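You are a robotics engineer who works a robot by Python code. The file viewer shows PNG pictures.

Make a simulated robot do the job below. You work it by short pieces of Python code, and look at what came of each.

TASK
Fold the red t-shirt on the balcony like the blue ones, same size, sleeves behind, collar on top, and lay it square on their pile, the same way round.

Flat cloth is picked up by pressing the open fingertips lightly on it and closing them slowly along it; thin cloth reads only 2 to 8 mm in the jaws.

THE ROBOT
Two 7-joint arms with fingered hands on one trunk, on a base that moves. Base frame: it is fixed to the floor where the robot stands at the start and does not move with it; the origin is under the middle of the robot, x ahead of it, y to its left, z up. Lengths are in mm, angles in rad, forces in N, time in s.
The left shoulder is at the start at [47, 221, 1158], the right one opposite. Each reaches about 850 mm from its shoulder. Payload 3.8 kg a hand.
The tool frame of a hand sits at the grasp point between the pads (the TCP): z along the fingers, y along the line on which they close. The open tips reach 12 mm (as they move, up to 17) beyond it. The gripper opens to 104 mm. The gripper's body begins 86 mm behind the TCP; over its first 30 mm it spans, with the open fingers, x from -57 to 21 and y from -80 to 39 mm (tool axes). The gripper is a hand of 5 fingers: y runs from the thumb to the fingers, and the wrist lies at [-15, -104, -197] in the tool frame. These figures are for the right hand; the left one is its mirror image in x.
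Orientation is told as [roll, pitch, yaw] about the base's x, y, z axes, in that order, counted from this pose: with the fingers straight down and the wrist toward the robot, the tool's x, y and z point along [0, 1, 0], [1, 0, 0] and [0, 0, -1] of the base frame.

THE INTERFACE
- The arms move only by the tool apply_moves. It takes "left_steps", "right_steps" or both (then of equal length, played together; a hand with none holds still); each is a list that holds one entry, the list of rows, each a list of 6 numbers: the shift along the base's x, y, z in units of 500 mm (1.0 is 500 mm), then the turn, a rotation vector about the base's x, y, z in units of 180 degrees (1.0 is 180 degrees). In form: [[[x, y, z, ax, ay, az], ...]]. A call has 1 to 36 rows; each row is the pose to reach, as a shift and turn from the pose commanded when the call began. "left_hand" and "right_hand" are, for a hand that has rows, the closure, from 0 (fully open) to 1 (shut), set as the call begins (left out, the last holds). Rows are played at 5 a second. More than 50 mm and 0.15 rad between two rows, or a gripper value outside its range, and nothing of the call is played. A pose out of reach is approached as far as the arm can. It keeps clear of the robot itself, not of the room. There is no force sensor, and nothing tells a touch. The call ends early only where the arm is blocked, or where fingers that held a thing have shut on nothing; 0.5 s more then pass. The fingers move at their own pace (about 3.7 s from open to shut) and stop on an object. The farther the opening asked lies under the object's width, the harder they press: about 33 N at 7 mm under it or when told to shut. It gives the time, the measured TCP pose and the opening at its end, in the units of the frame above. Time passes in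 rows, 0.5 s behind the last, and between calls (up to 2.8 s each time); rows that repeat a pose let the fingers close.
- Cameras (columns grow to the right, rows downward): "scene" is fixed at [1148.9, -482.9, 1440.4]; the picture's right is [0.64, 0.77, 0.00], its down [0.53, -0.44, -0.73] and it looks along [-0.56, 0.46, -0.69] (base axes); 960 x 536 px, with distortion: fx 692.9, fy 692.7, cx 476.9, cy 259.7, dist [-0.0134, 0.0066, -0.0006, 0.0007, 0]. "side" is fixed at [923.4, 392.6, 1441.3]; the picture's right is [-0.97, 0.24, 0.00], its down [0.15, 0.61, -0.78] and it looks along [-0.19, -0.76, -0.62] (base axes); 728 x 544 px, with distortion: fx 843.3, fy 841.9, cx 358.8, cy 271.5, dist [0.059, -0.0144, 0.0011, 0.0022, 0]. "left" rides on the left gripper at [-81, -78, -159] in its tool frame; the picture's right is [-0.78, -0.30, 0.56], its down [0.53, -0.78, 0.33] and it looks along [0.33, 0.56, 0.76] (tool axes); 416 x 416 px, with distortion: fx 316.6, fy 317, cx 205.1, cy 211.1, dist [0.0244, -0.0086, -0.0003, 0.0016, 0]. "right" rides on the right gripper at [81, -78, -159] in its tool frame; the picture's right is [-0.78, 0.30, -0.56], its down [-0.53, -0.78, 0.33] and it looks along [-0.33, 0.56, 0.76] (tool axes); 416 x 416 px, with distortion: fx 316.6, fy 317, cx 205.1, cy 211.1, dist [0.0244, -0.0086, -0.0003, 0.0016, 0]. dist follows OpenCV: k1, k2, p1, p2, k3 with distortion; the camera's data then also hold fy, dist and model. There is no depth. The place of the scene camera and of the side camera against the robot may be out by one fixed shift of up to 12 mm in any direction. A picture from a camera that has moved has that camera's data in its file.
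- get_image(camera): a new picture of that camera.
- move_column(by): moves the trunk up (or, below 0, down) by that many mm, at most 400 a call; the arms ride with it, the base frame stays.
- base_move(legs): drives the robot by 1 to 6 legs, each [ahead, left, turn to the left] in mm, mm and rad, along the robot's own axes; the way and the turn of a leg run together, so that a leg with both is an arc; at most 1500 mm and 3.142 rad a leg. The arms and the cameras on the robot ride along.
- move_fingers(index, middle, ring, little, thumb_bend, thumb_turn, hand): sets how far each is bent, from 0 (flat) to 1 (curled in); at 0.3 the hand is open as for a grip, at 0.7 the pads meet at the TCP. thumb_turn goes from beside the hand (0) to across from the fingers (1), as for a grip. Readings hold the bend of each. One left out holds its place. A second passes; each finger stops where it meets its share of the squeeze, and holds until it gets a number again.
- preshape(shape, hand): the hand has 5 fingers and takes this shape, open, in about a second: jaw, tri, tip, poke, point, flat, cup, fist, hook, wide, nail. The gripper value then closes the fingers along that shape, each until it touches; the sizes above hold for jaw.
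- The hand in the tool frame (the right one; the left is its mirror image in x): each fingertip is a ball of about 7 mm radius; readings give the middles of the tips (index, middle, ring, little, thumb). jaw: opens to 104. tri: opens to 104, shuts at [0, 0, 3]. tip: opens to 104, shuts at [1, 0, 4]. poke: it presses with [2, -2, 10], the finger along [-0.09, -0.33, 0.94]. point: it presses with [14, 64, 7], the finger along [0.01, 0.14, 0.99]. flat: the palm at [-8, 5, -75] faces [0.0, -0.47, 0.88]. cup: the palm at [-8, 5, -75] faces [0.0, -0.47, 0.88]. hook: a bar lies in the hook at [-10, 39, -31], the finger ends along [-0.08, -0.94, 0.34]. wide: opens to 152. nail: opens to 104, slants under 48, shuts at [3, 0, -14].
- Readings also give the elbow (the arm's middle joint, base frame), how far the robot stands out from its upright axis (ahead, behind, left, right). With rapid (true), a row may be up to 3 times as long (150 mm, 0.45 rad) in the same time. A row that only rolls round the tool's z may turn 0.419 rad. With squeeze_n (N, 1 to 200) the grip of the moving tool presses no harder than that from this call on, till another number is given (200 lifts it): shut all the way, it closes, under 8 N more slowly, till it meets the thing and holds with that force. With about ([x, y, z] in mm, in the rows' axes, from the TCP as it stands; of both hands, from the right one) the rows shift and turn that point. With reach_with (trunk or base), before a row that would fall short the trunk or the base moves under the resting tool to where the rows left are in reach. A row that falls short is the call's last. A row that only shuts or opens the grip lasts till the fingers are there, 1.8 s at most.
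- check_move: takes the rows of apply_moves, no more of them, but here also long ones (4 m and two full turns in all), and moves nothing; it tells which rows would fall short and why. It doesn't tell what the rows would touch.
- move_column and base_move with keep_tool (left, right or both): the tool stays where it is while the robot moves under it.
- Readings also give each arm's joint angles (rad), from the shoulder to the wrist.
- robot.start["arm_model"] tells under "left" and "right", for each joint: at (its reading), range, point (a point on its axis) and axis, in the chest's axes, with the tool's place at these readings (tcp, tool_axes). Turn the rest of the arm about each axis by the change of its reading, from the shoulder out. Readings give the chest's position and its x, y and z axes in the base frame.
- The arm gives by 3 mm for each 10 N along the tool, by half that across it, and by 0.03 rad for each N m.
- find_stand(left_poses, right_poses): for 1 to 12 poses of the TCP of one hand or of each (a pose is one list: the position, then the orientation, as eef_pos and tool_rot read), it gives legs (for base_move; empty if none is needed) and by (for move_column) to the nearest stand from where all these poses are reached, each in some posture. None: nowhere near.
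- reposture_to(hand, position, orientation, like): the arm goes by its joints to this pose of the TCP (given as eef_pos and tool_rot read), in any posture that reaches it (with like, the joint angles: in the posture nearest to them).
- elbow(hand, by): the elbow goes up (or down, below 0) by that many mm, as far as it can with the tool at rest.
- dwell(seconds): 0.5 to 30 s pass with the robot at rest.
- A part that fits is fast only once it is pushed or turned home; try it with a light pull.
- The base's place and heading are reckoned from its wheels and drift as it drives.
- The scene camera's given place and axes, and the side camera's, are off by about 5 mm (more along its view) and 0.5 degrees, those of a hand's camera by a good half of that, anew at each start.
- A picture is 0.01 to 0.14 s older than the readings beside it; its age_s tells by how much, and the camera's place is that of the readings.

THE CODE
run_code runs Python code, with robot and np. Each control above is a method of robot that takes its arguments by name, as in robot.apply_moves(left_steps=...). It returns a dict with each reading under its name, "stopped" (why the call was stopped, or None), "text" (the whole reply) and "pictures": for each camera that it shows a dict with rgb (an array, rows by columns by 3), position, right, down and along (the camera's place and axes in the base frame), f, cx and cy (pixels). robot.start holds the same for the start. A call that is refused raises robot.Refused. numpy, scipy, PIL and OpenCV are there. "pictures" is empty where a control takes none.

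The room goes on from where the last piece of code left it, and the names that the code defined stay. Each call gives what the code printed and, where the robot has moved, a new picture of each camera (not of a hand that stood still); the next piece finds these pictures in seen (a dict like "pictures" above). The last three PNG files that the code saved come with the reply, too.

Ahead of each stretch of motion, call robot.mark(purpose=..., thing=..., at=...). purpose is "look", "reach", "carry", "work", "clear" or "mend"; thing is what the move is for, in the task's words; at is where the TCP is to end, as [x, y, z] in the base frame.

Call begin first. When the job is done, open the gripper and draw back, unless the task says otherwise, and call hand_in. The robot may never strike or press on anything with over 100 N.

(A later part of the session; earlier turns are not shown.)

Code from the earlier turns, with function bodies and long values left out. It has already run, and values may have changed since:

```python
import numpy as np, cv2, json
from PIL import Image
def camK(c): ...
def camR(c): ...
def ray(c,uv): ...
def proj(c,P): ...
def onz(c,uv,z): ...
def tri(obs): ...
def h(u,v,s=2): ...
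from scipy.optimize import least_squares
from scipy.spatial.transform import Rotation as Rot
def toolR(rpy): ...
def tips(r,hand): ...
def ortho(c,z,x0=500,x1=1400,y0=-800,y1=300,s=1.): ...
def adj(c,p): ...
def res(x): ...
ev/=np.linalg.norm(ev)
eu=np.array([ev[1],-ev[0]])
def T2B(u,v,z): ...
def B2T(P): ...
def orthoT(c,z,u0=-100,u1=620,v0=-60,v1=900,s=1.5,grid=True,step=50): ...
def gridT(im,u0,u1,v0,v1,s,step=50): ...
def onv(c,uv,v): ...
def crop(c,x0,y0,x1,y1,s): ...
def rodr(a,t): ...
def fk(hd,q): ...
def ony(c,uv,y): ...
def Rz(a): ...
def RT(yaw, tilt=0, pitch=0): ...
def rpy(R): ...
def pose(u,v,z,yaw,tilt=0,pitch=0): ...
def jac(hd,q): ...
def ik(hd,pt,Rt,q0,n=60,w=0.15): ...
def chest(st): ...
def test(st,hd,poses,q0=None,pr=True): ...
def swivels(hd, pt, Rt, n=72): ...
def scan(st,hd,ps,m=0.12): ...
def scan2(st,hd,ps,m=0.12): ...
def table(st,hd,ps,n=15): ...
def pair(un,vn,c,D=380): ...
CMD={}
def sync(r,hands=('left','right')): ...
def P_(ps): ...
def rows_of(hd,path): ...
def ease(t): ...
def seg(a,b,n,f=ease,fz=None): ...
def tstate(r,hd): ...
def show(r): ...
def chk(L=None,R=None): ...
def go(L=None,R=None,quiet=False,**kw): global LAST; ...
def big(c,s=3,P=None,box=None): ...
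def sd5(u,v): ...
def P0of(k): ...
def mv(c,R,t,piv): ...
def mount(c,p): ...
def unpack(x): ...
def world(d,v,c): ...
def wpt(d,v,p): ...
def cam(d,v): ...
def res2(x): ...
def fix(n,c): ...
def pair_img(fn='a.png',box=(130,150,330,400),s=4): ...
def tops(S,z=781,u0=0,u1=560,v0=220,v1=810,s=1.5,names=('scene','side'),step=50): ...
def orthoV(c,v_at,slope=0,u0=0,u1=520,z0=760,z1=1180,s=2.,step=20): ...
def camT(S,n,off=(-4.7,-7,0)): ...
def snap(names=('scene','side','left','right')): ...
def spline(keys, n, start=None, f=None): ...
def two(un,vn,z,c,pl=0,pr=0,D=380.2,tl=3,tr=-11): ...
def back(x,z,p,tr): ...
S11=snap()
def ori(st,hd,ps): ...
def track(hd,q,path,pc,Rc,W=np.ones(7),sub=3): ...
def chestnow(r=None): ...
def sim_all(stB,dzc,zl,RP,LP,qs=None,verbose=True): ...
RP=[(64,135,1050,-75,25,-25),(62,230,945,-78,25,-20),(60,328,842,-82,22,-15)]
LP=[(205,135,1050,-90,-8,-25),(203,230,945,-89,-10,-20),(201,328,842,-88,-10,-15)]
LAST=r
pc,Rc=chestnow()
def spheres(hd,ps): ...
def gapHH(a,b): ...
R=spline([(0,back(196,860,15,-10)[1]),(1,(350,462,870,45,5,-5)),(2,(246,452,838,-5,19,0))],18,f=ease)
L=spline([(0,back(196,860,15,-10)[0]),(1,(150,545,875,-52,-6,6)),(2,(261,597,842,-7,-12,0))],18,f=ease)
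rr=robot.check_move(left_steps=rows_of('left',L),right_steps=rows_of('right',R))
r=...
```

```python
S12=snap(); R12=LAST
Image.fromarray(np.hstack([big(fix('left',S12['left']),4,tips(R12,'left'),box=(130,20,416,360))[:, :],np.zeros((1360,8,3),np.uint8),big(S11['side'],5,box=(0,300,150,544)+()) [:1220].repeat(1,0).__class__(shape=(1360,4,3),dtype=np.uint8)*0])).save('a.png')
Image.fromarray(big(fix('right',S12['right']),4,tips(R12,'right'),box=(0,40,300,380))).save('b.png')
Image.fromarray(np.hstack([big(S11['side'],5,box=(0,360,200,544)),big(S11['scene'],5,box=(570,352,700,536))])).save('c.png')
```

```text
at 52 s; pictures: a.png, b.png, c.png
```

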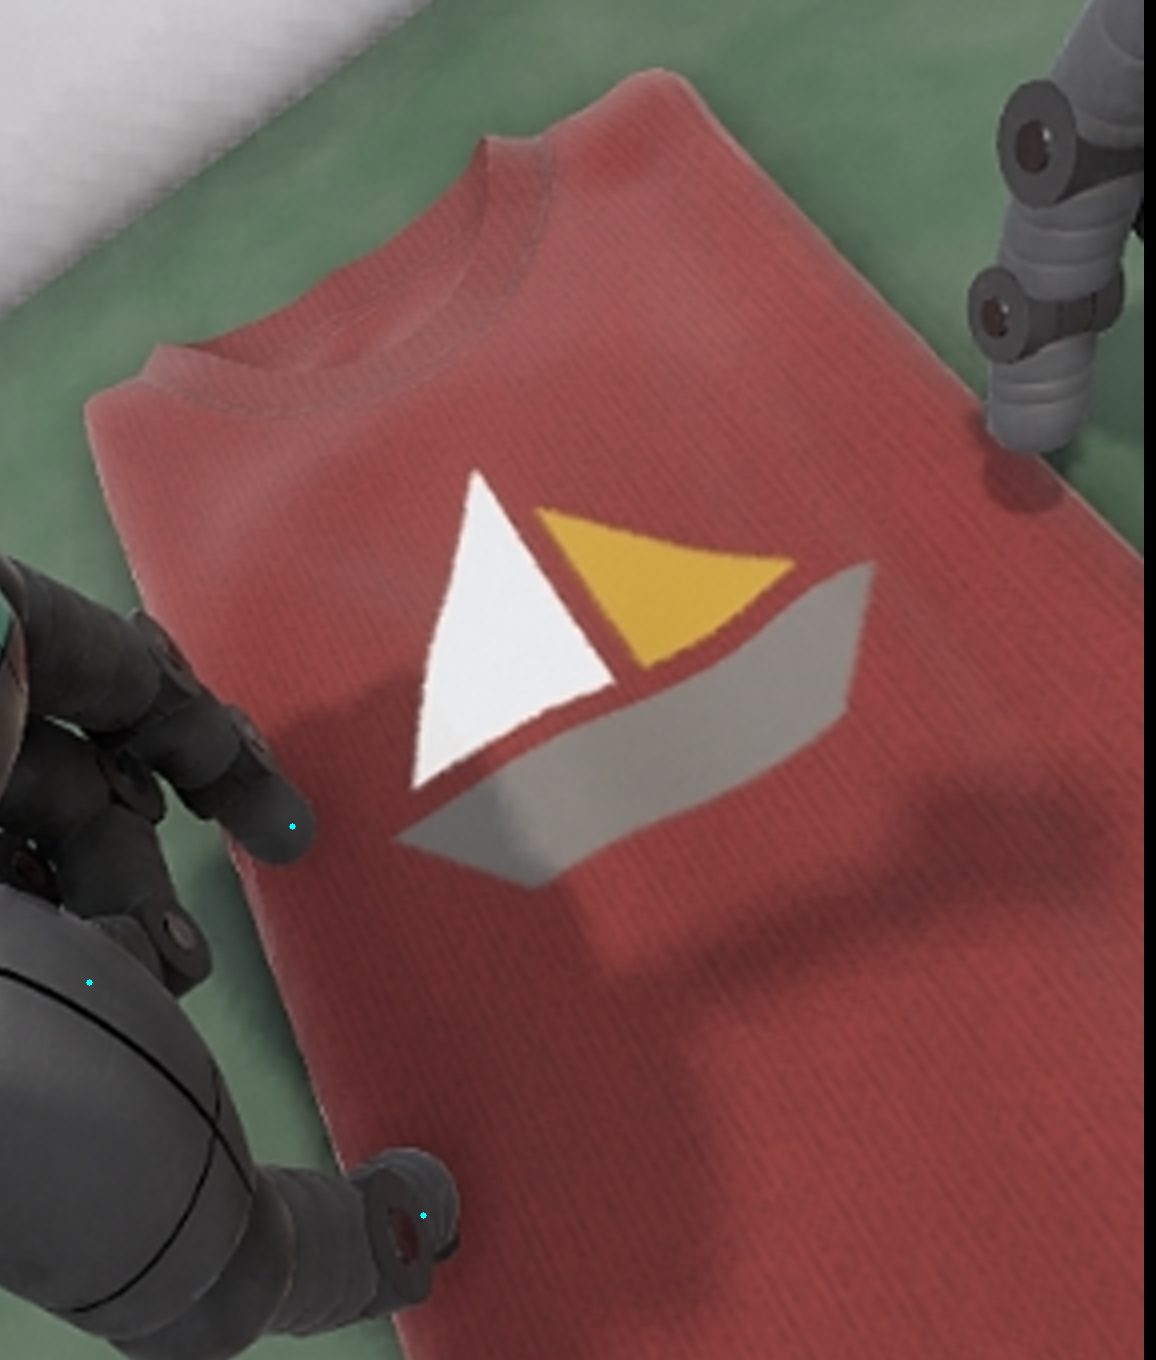

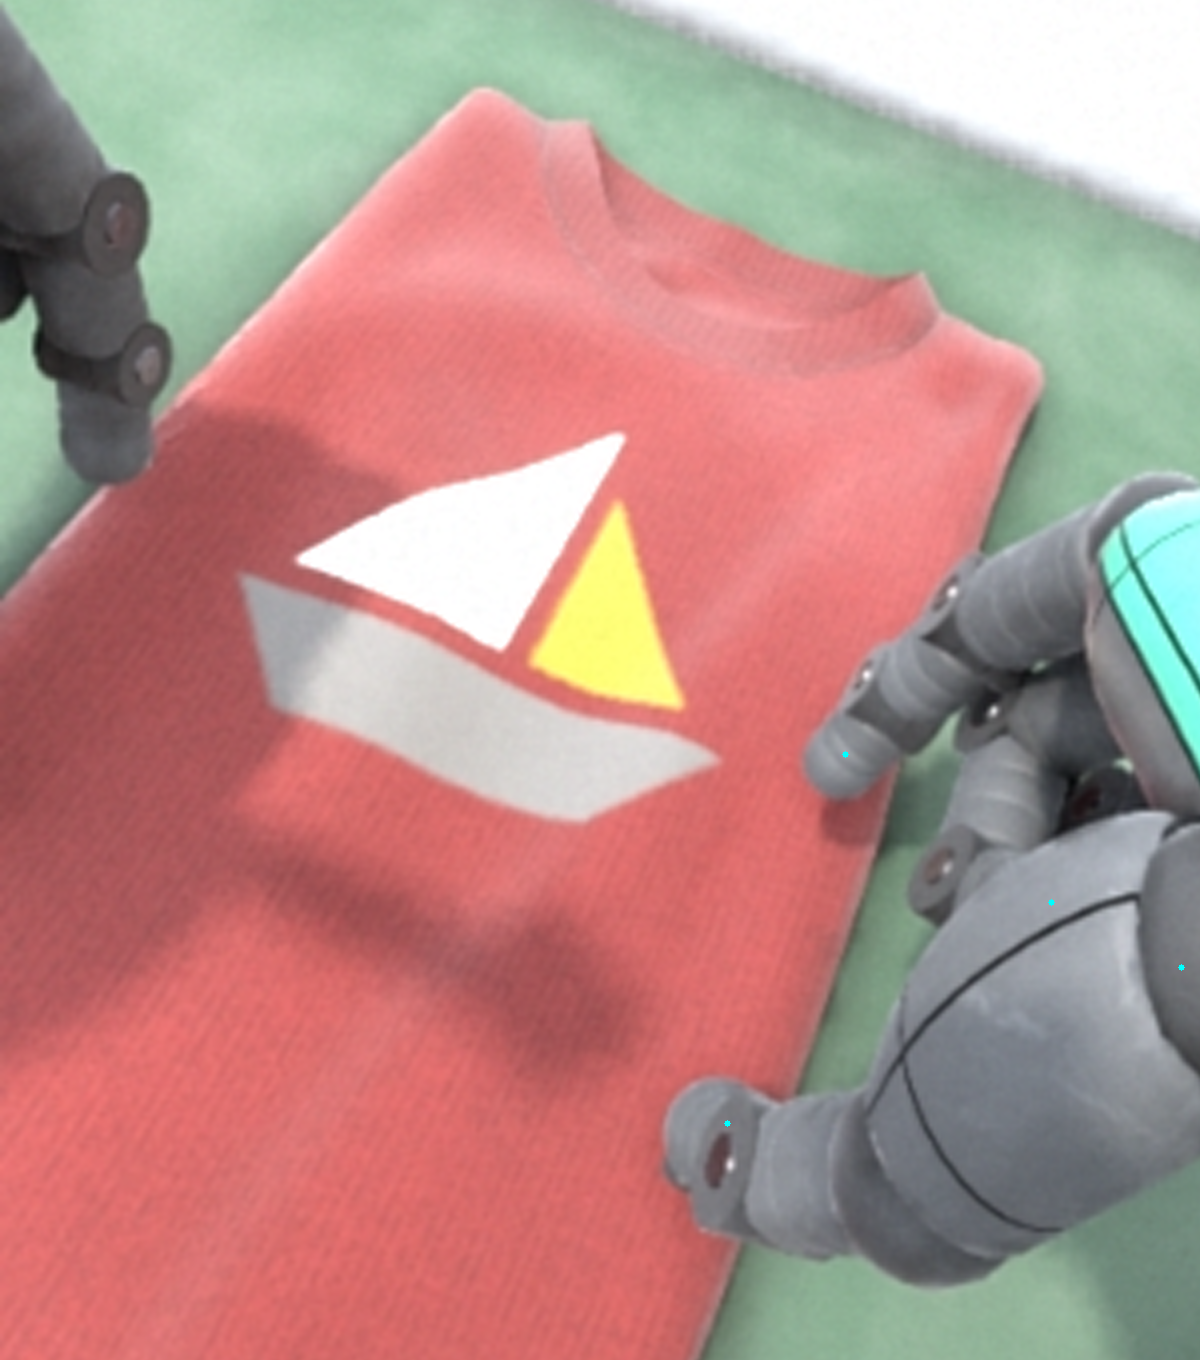

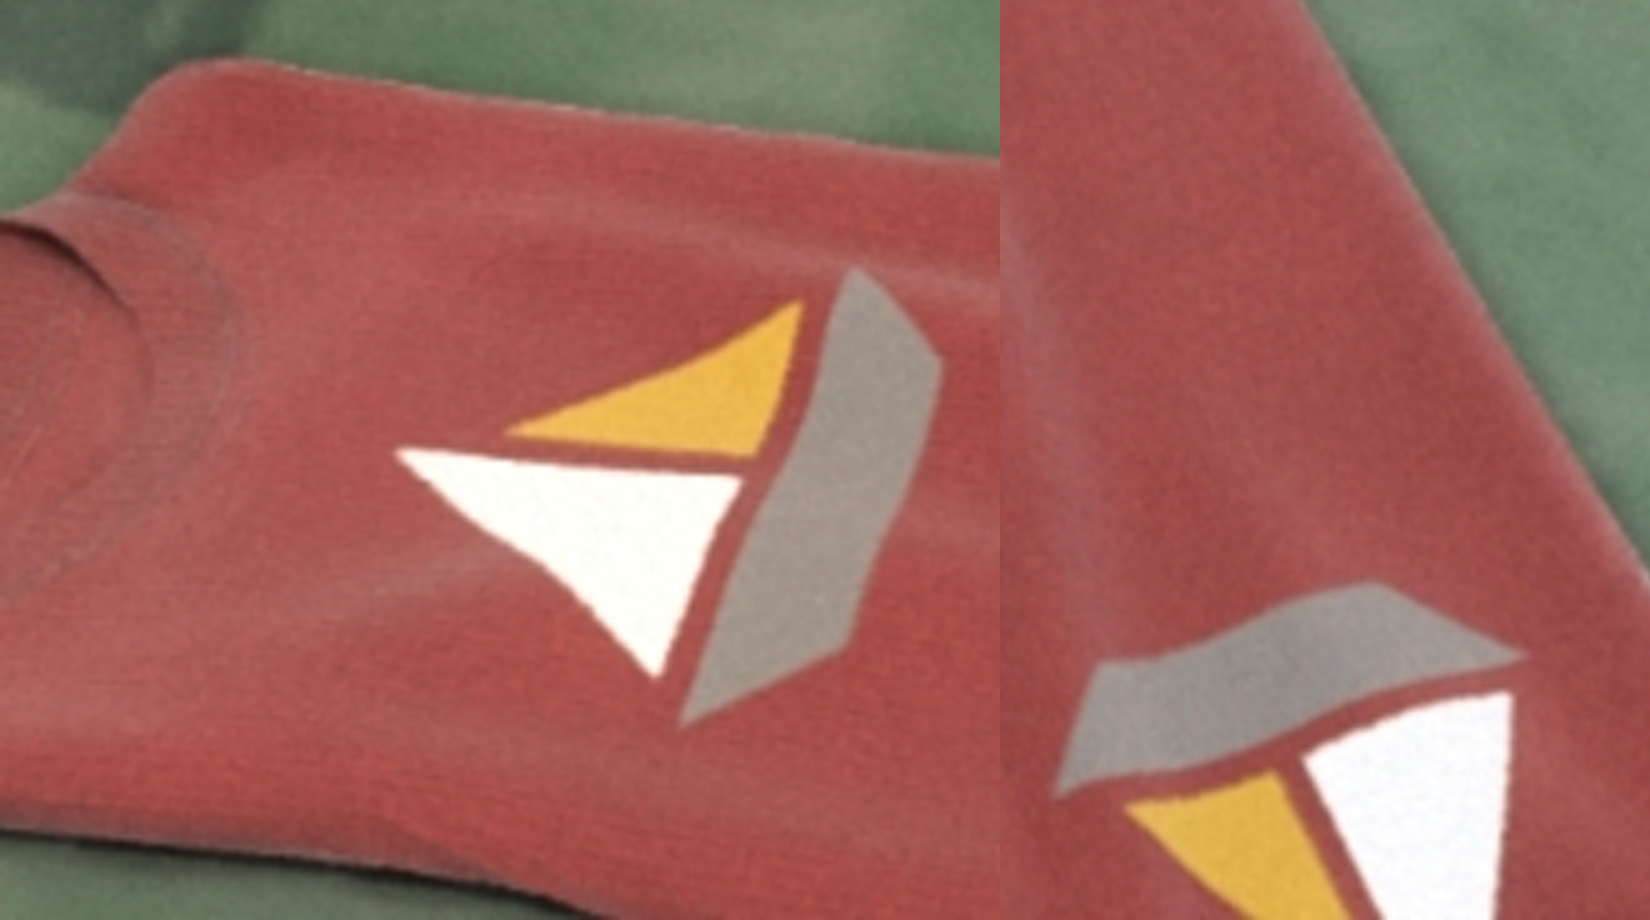

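```python
def cr(uv,s,x0,y0): a=h(*uv,s); return (a[0]+x0,a[1]+y0)
F={'side':{k:cr(v,5,0,360) for k,v in dict(sailTip=(393,449),sailW=(658,683),sailWin=(742,478),yTip=(503,433),yOut=(802,299),yIn=(756,457),hullR=(851,265),hullRb=(943,360),hullLb=(849,646),hullL=(679,728)).items()},
'scene':{k:cr((v[0]-1000,v[1]),5,570,352) for k,v in dict(sailW=(1513,690),sailWin=(1303,757),yOut=(1123,805),yIn=(1274,769),hullR=(1054,798),hullRb=(1099,662),hullLb=(1381,583),hullL=(1528,656)).items()},
'left':{k:cr(v,4,130,20) for k,v in dict(sailTip=(475,466),sailW=(413,792),sailWin=(616,682),yTip=(534,506),yOut=(798,561),yIn=(645,669),hullR=(875,559),hullRb=(846,711),hullLb=(535,890),hullL=(392,840),colL=(161,345),colR=(487,136),shL=(86,402),shR=(665,70),iR=(1035,404),iL=(279,828),tL=(410,1200)).items()},
'right':{k:cr(v,4,0,40) for k,v in dict(sailTip=(627,432),sailW=(293,559),sailWin=(503,653),yTip=(619,497),yOut=(685,711),yIn=(528,663),hullR=(722,761),hullRb=(583,823),hullLb=(275,707),hullL=(238,571),colL=(588,121),colR=(922,272),shL=(484,87),shR=(1042,370),iL=(105,438),iR=(841,763),tR=(715,1130)).items()}}
def fit_hands(S,Rd,F,fixed,tipmap,init=None):
    ks=sorted({k for f in F.values() for k in f}-set(tipmap))
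    def cams(x):
        C={n:fix(n,fixed[n]) for n in('scene','side')}; T={}
        for i,hd in enumerate(('left','right')):
            e=x[6*i:6*i+6]; R=Rot.from_rotvec(e[3:]).as_matrix(); piv=np.array(Rd[hd+'_eef_pos'])
            C[hd]=mv(fix(hd,S[hd]),R,e[:3],piv); T[hd]=piv+e[:3]+(tips(Rd,hd)-piv)@R.T
        return C,T
    C,T=cams(np.zeros(12)); P0=[tri([(C[n],F[n][k]) for n in F if k in F[n]])[0] for k in ks]
    def res(x):
        C,T=cams(x); P=dict(zip(ks,x[12:].reshape(-1,3))); P.update({k:T[hd][i] for k,(hd,i) in tipmap.items()})
        r=list(x[:12]/np.tile([8,8,5,.008,.008,.01],2))
        for n in F:
            for k,uv in F[n].items(): r+=list((proj(C[n],P[k])[0]-uv)/(3 if k in tipmap or k.startswith('sh') else .7))
        return np.array(r)
    s=least_squares(res,np.r_[np.zeros(12),np.ravel(P0)],x_scale='jac',loss='soft_l1'); print('cost',s.cost,len(s.fun))
    off={}
    for i,hd in enumerate(('left','right')):
        e=s.x[6*i:6*i+6]; off[hd]=np.array([e[:2]@eu,e[:2]@ev,e[2]]); print(hd,'true-told',off[hd],np.degrees(e[3:]))
    P={k:B2T(p) for k,p in zip(ks,s.x[12:].reshape(-1,3))}
    return P,off,cams(s.x)[0]
P12,OFF,C12=fit_hands(S12,R12,F,S11,dict(iL=('left',0),tL=('left',4),iR=('right',0),tR=('right',4)))
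for k in P12: print(k,P12[k])
Image.fromarray(np.hstack([orthoT(C12[n],787,140,500,390,640,2.4,step=20) for n in('left','right','scene')])).save('a.png')
```

```text
cost 8.59953364567616 116
left true-told [ -7.9 -11.9  -1.4] [-0.   0.2  0. ]
right true-told [-2.1 -3.4  2.3] [ 0.  -0.1  0.2]
colL [484.9 555.7 780.8]
colR [471.9 450.5 784.7]
hullL [299.7 569.9 789.5]
hullLb [273.8 551.  789.2]
hullR [291.  465.  795.6]
hullRb [268.7 487.5 794.4]
sailTip [370.6 509.7 789.9]
sailW [305.6 561.3 791.1]
sailWin [301.2 515.3 791.3]
shL [470.3 581.7 790. ]
shR [444.  411.4 790.8]
yIn [300.6 509.4 790.6]
yOut [298.3 475.8 797.5]
yTip [350.6 505.5 790.5]
at 52 s; pictures: a.png
```

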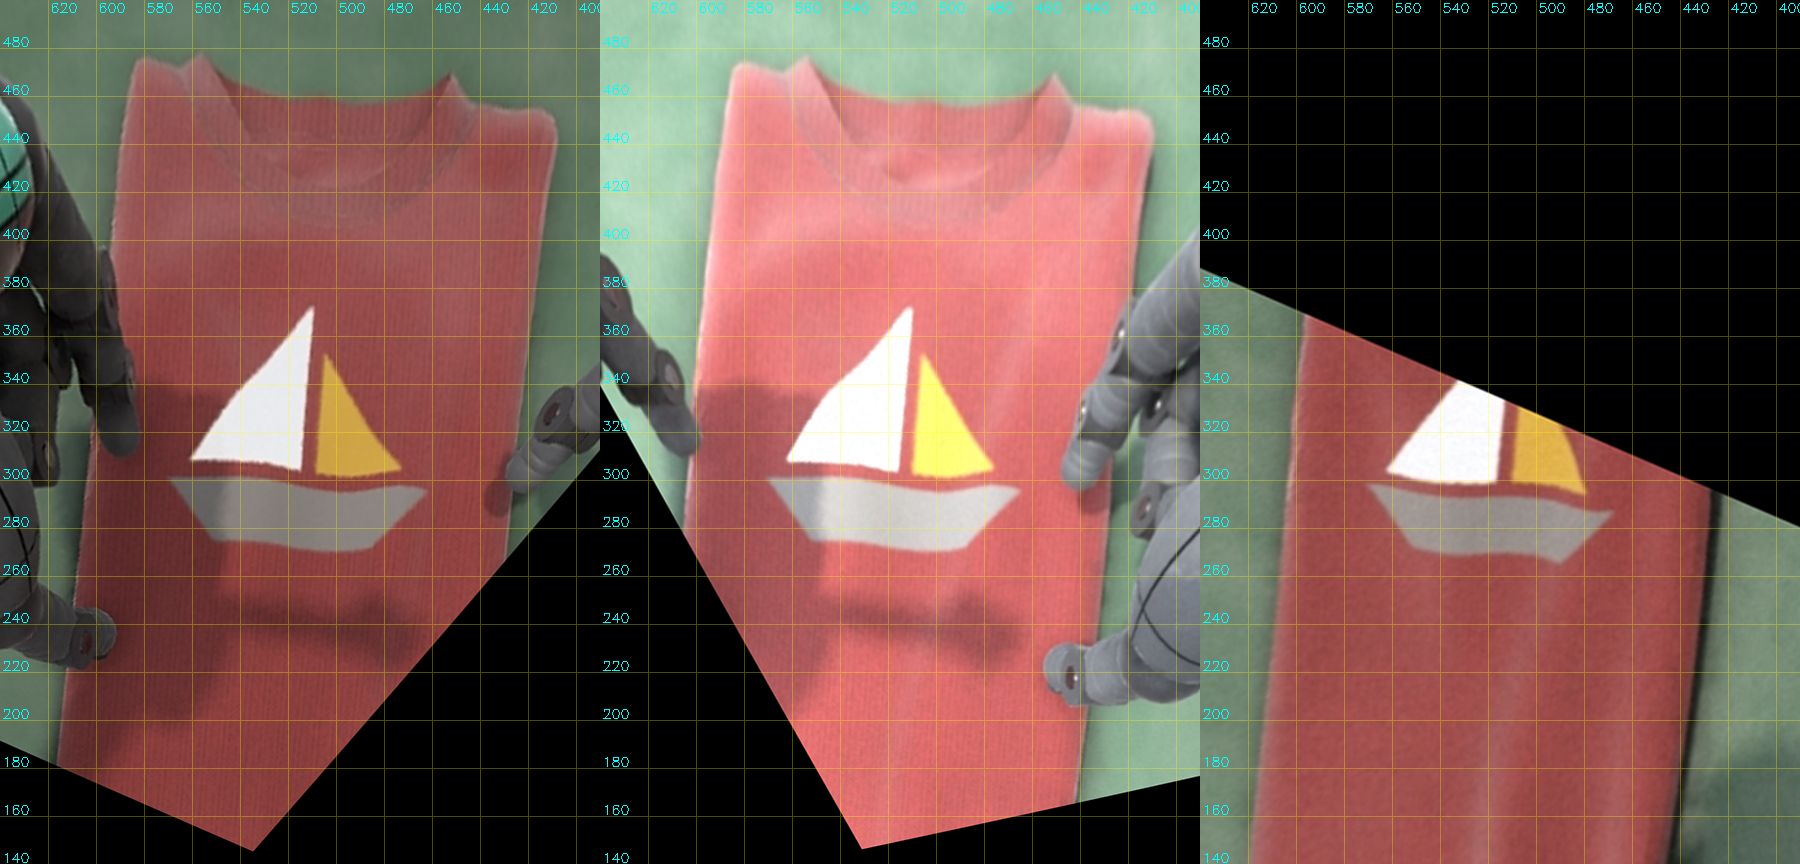

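```python
pl=P_((268,602.5,795.5,-7,-12,-1)); pr=P_((246.7,451.4,788.5,-5,19,-1))
r=go(seg(CMD['left'],pl,7),seg(CMD['right'],pr,7)); _=pair_img(box=(130,150,330,400))
```

```text
t 53.9 stopped None chest [438.0, -101.9, 1163.2]
  left [267.8 602.7 795.7] [ -7.3 -11.8  -0.8] cmd [268.  602.5 795.5] gap 51.3 elbow [-138.0, 784.0, 945.0] q [0.72, 0.46, -0.76, 1.62, 0.7, -1.07, 0.36]
     tips [[-0.4, 33.1, 4.6], [9.1, -3.8, -46.6], [24.9, -6.1, -54.3], [36.3, -7.9, -62.1], [0.2, -34.2, 2.7]] z [791.7 839.4 843.7 848.9 792.5]
  right [247.1 451.8 790.9] [-5.3 19.3 -0.6] cmd [246.7 451.4 788.5] gap 52.4 elbow [-35.0, 110.0, 901.0] q [0.3, 0.49, -0.61, 2.05, 0.04, -1.32, 1.26]
     tips [[0.0, 33.7, 4.2], [-9.2, -3.9, -47.3], [-25.2, -6.4, -55.2], [-37.1, -9.2, -62.2], [0.0, -33.6, 2.0]] z [787.3 832.5 834.6 837.2 788.7]
at 54 s; pictures: scene, right, left, side, a.png
```

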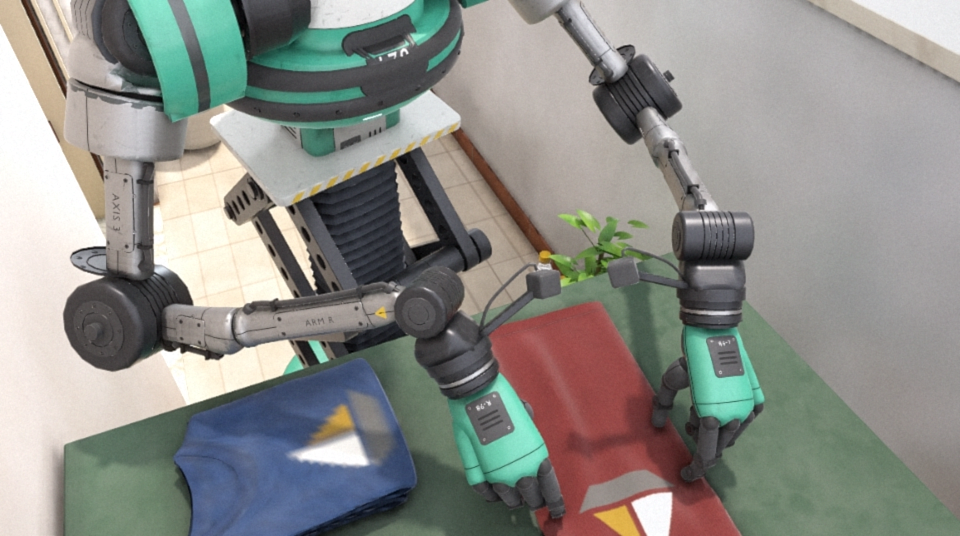

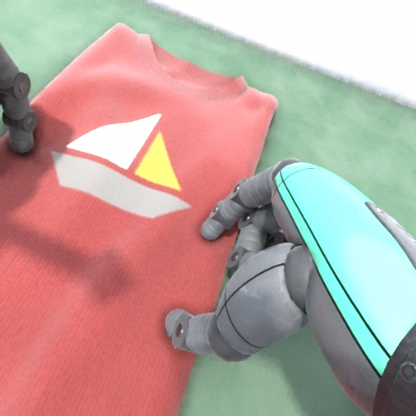

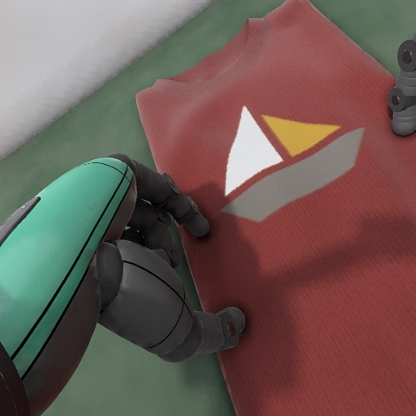

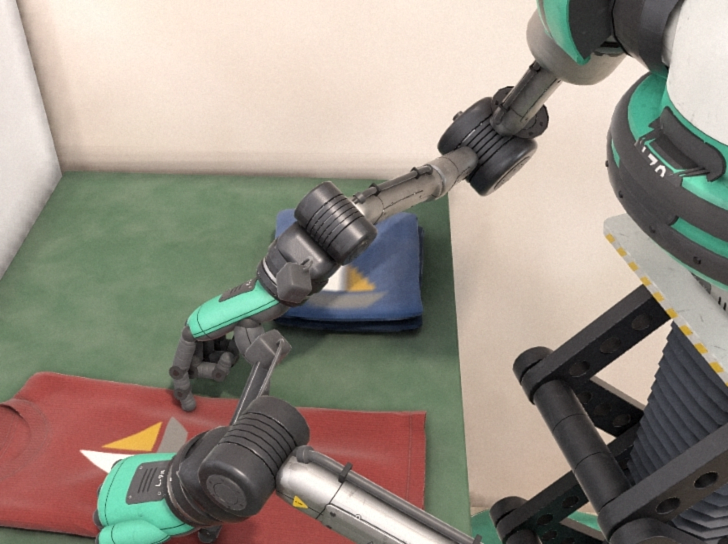

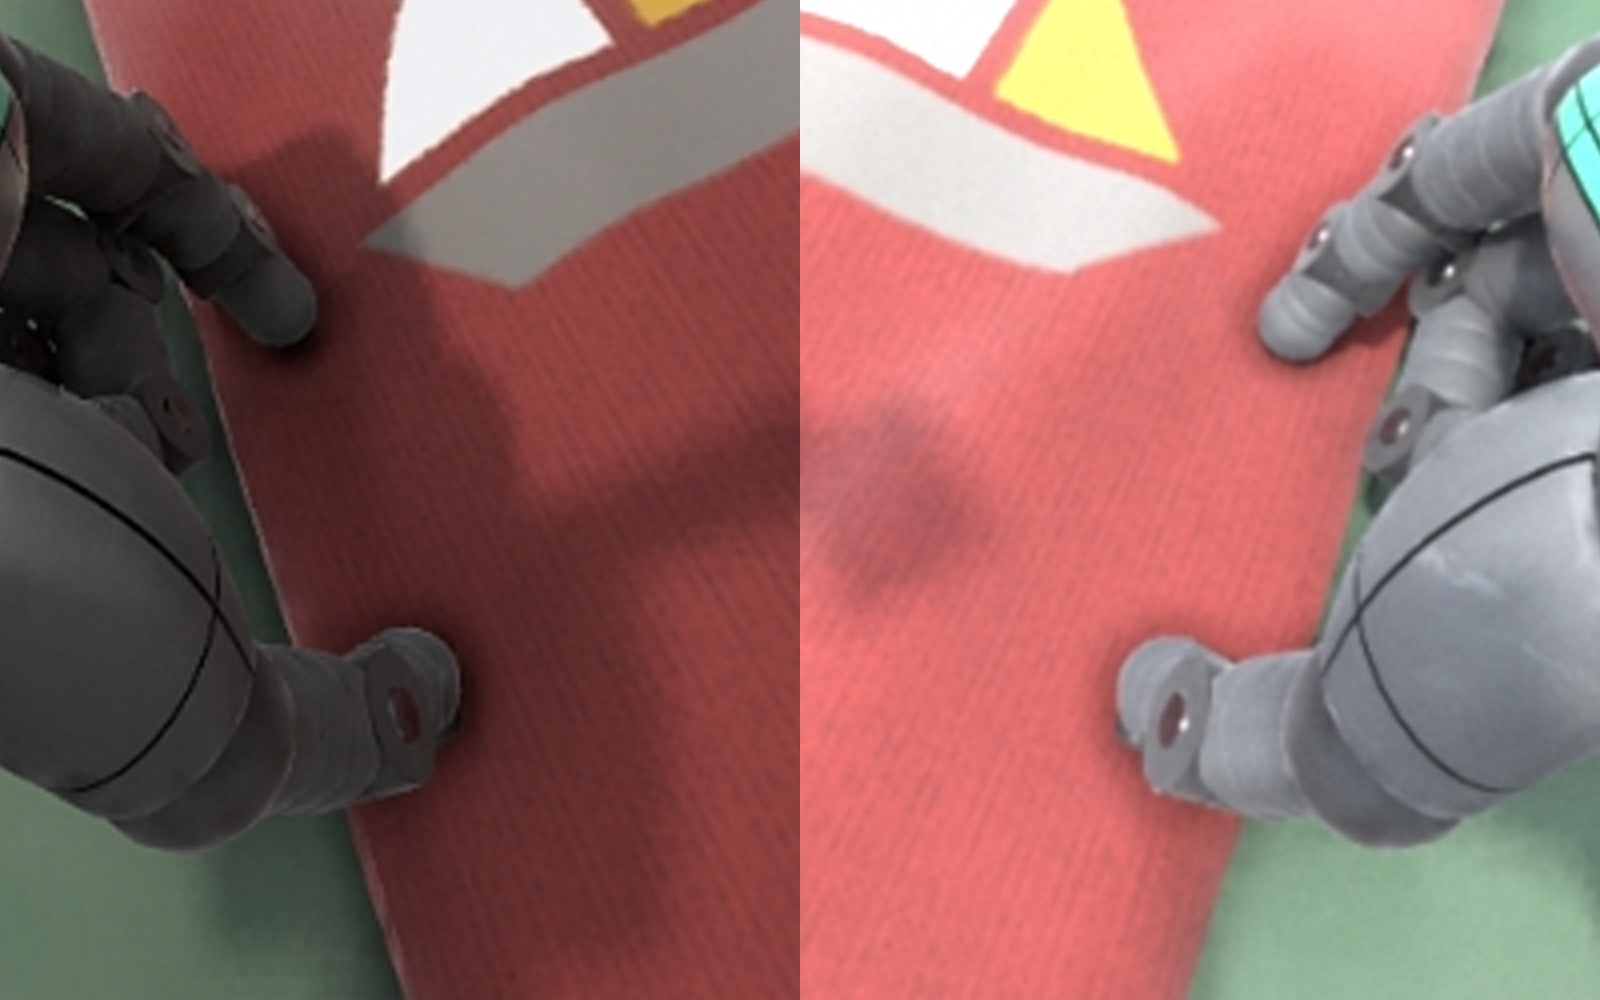

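```python
pl=P_((268,602.5,793.5,-7,-12,-1))
r=go(L=seg(CMD['left'],pl,2))
robot.mark(purpose='work',thing='red t-shirt, pinch the half-way line',at=[float(a) for a in pl[0]])
r=go([pl]*10,[pr]*10,left_hand=1.0,right_hand=1.0); _=pair_img(box=(110,130,350,416),s=3)
```

```text
t 54.9 stopped None chest [437.9, -101.8, 1163.2]
  left [267.7 602.9 795.6] [ -7.2 -11.8  -0.8] cmd [268.  602.5 793.5] gap 51.6 elbow [-138.0, 784.0, 945.0] q [0.72, 0.46, -0.76, 1.62, 0.7, -1.07, 0.36]
     tips [[-0.5, 32.7, 5.4], [9.1, -3.8, -46.6], [24.9, -6.1, -54.3], [36.3, -7.9, -62.1], [0.4, -33.7, 3.9]] z [790.9 839.3 843.6 848.8 791.2]
  right [247.  451.9 791. ] [-5.3 19.3 -0.6] cmd [246.7 451.4 788.5] gap 52.1 elbow [-35.0, 110.0, 901.0] q [0.3, 0.49, -0.61, 2.05, 0.04, -1.32, 1.26]
     tips [[0.0, 33.7, 4.2], [-9.2, -3.9, -47.3], [-25.2, -6.4, -55.2], [-37.1, -9.2, -62.2], [0.0, -33.6, 2.0]] z [787.4 832.6 834.7 837.3 788.8]
t 59.4 stopped None chest [437.8, -101.7, 1163.1]
  left [267.4 602.3 795.3] [ -7.2 -11.8  -0.9] cmd [268.  602.5 793.5] gap 0.0 elbow [-138.0, 784.0, 945.0] q [0.72, 0.46, -0.76, 1.62, 0.7, -1.07, 0.37]
     tips [[-1.4, 4.3, 3.9], [9.4, -2.0, -58.0], [24.7, -4.2, -65.0], [36.5, -6.7, -70.0], [-1.1, -13.6, 2.8]] z [791.8 850.1 853.8 856.2 792.6]
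  right [246.6 452.2 791.2] [-5.2 19.4 -0.9] cmd [246.7 451.4 788.5] gap 0.0 elbow [-35.0, 110.0, 901.0] q [0.3, 0.49, -0.61, 2.05, 0.03, -1.32, 1.26]
     tips [[2.1, 2.4, 4.0], [-8.9, -2.0, -59.2], [-25.0, -4.9, -65.9], [-36.8, -5.3, -71.0], [1.0, -13.6, 2.6]] z [788.2 844.1 845.  845.9 788.9]
at 59 s; pictures: scene, right, left, side, a.png
```

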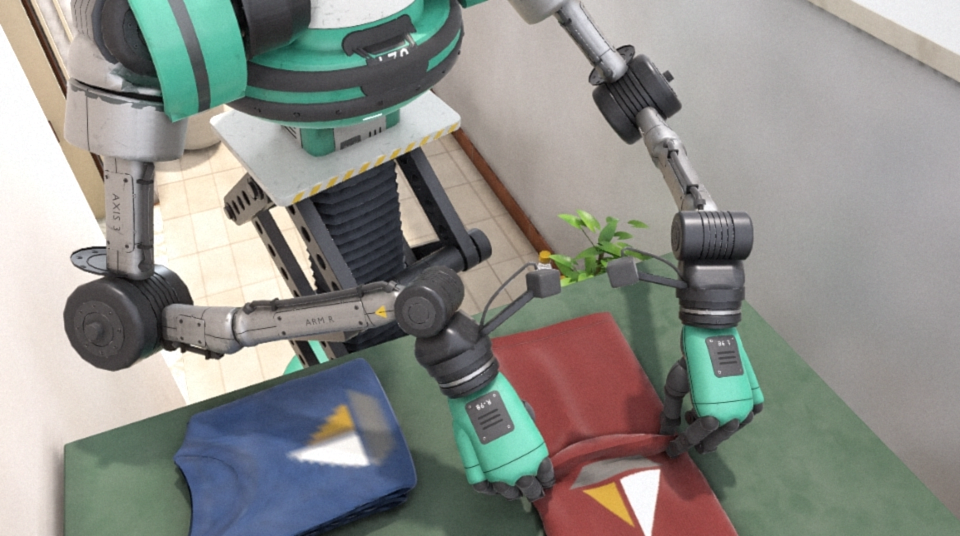

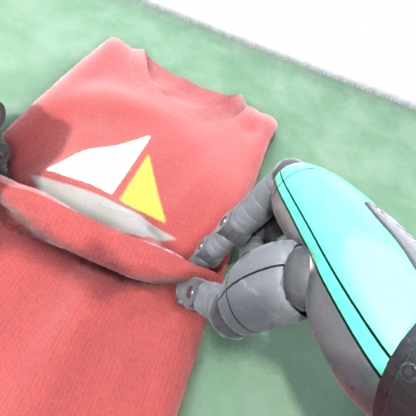

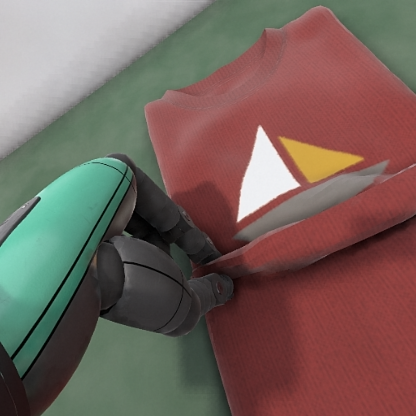

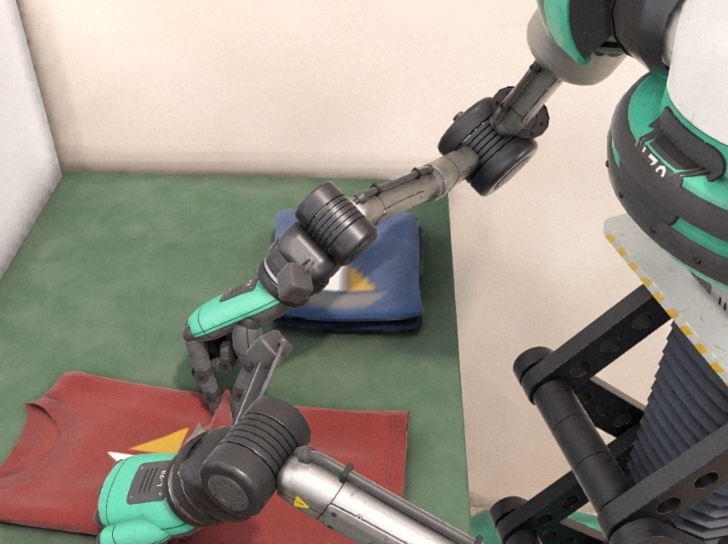

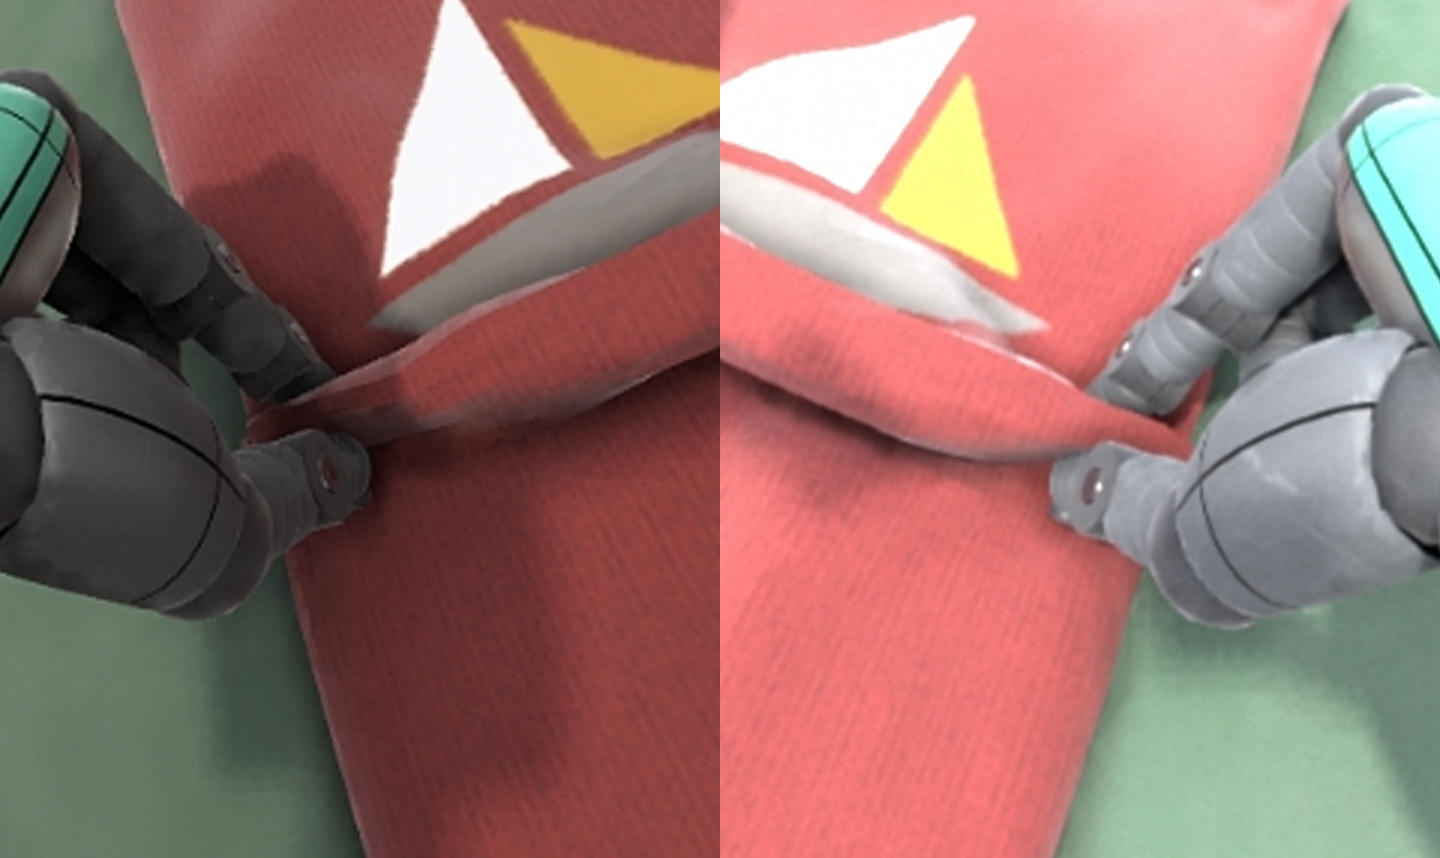

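```python
robot.mark(purpose='work',thing='red t-shirt, lift by the half-way line to fold it in half',at=[float(a) for a in T2B(270,602,1070)])
pl=P_((272,602,870,-7,-12,0)); pr=P_((250.7,451,865.5,-5,19,0))
r=go(seg(CMD['left'],pl,9),seg(CMD['right'],pr,9)); S13=snap()
Image.fromarray(np.hstack([big(S13['left'],2),big(S13['right'],2)])).save('a.png')
Image.fromarray(np.hstack([big(S13['side'],3,box=(0,290,430,544)),big(S13['scene'],3,box=(480,282,760,536))])).save('b.png')
```

```text
t 61.6 stopped None chest [438.7, -101.7, 1163.0]
  left [272.7 601.8 869.4] [ -6.9 -12.    0.1] cmd [272. 602. 870.] gap 0.0 elbow [-115.0, 793.0, 968.0] q [0.84, 0.46, -0.74, 1.7, 0.77, -1.25, 0.42]
     tips [[-2.1, 5.3, 4.9], [9.4, -2.0, -58.0], [24.7, -4.2, -65.0], [36.5, -6.7, -70.0], [-0.3, -11.0, 2.4]] z [865.  924.2 927.8 930.3 867.1]
  right [251.2 451.3 865.7] [-5.1 18.9 -0.2] cmd [250.7 451.  865.5] gap 0.0 elbow [-6.0, 121.0, 910.0] q [0.42, 0.48, -0.56, 2.16, 0.15, -1.54, 1.21]
     tips [[1.6, 3.7, 3.4], [-8.9, -2.0, -59.2], [-25.0, -4.9, -65.9], [-36.8, -5.3, -71.0], [1.0, -13.6, 2.6]] z [863.  918.8 919.9 920.9 863.5]
at 62 s; pictures: scene, right, left, side, a.png
```

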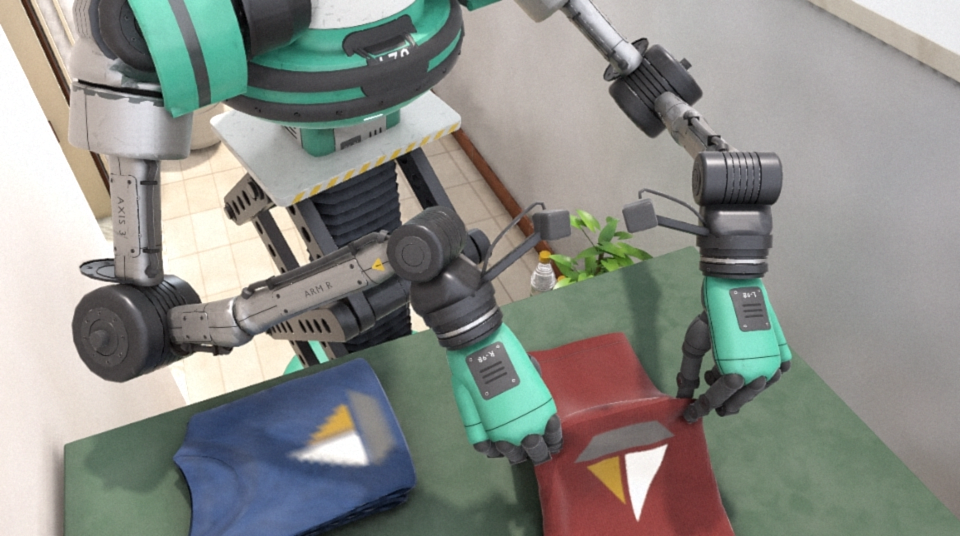

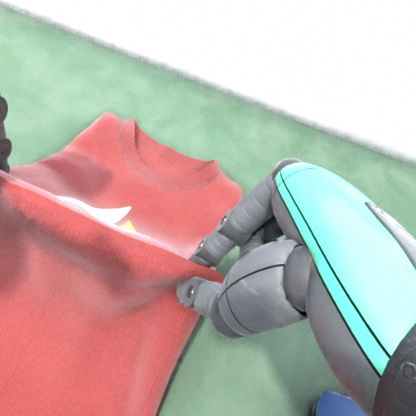

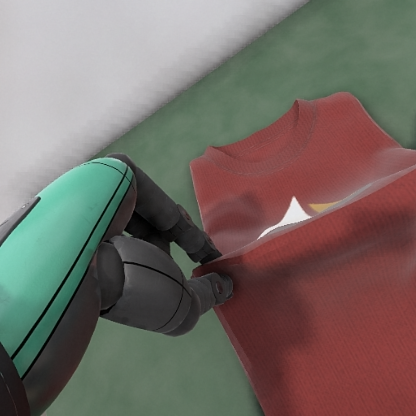

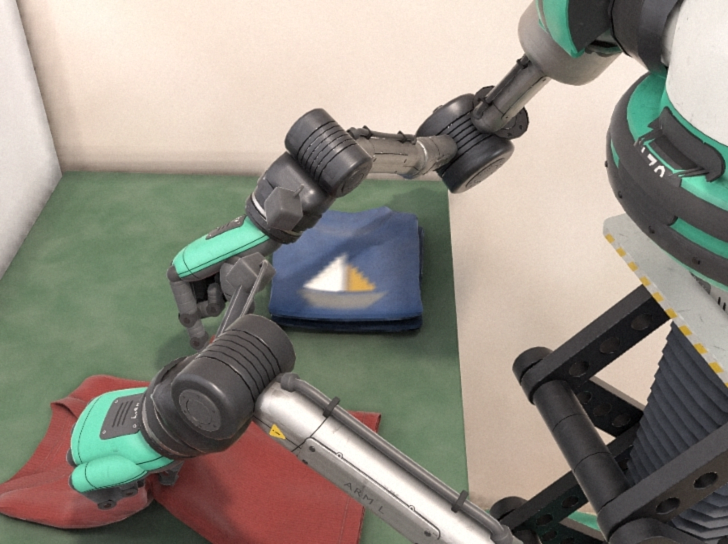

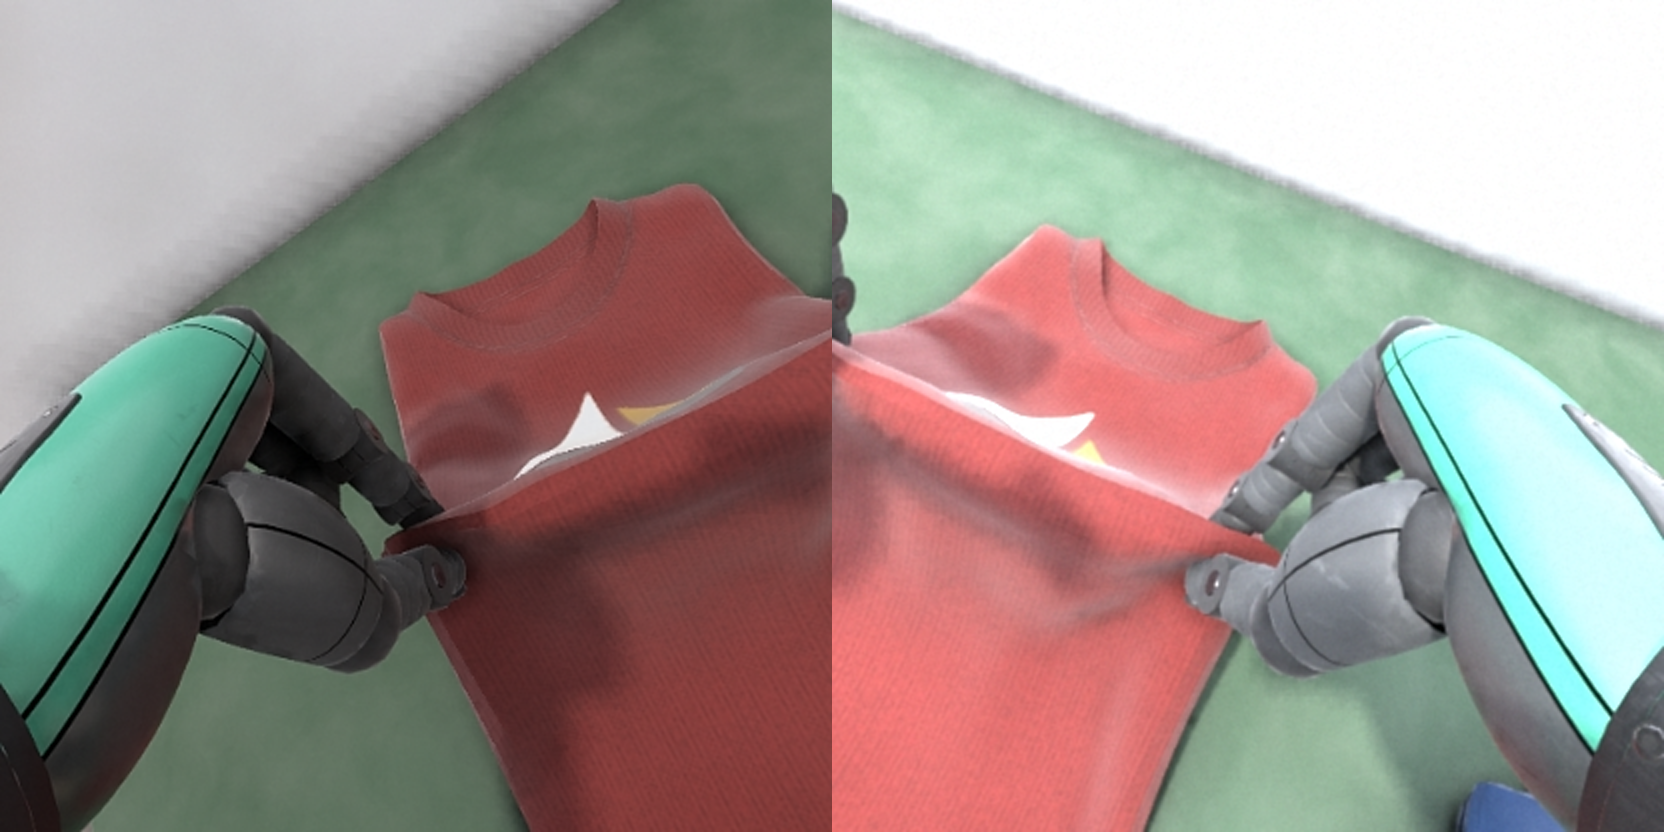

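```python
r=robot.move_column(by=200); LAST=r; sync(r); show(r); print(r['chest axes'],r['trunk travel left (down, up)'],r['robot x, y, heading'],r['stands out'])
S14=snap()
Image.fromarray(np.hstack([big(S14['left'],2),big(S14['right'],2)])).save('a.png')
Image.fromarray(np.hstack([big(S14['side'],3,box=(0,250,330,544)),big(S14['scene'],3,box=(520,242,820,536))])).save('b.png')
```

```text
t 64.7 stopped None chest [402.3, -102.1, 1365.4]
  left [ 272.3  602.6 1068. ] [ -7.  -11.9  -0.1] cmd [ 272.3  602.6 1068. ] gap 0.0 elbow [-131.0, 753.0, 1169.0] q [0.72, 0.34, -0.64, 1.52, 0.72, -1.24, 0.28]
     tips [[-2.1, 5.3, 4.9], [9.4, -2.0, -58.0], [24.7, -4.2, -65.0], [36.5, -6.7, -70.0], [-0.3, -11.0, 2.4]] z [1063.6 1122.8 1126.5 1128.9 1065.7]
  right [ 251.6  451.4 1064.5] [-5.  19.  -0.2] cmd [ 251.6  451.4 1064.5] gap 0.0 elbow [-65.0, 175.0, 1093.0] q [0.25, 0.22, -0.39, 2.01, 0.01, -1.49, 0.94]
     tips [[1.6, 3.7, 3.4], [-8.9, -2.0, -59.2], [-25.0, -4.9, -65.9], [-36.8, -5.3, -71.0], [1.0, -13.8, 3.2]] z [1061.8 1117.6 1118.7 1119.7 1061.8]
[[1.0, 0.0043, -0.0021], [-0.0043, 1.0, 0.0], [0.0021, 0.0, 1.0]] [-435.0, 21.0] [430.2, -104.9, 0.006] [610.0, 380.0, 380.0, 340.0]
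at 65 s; pictures: scene, right, left, side, a.png, b.png
```

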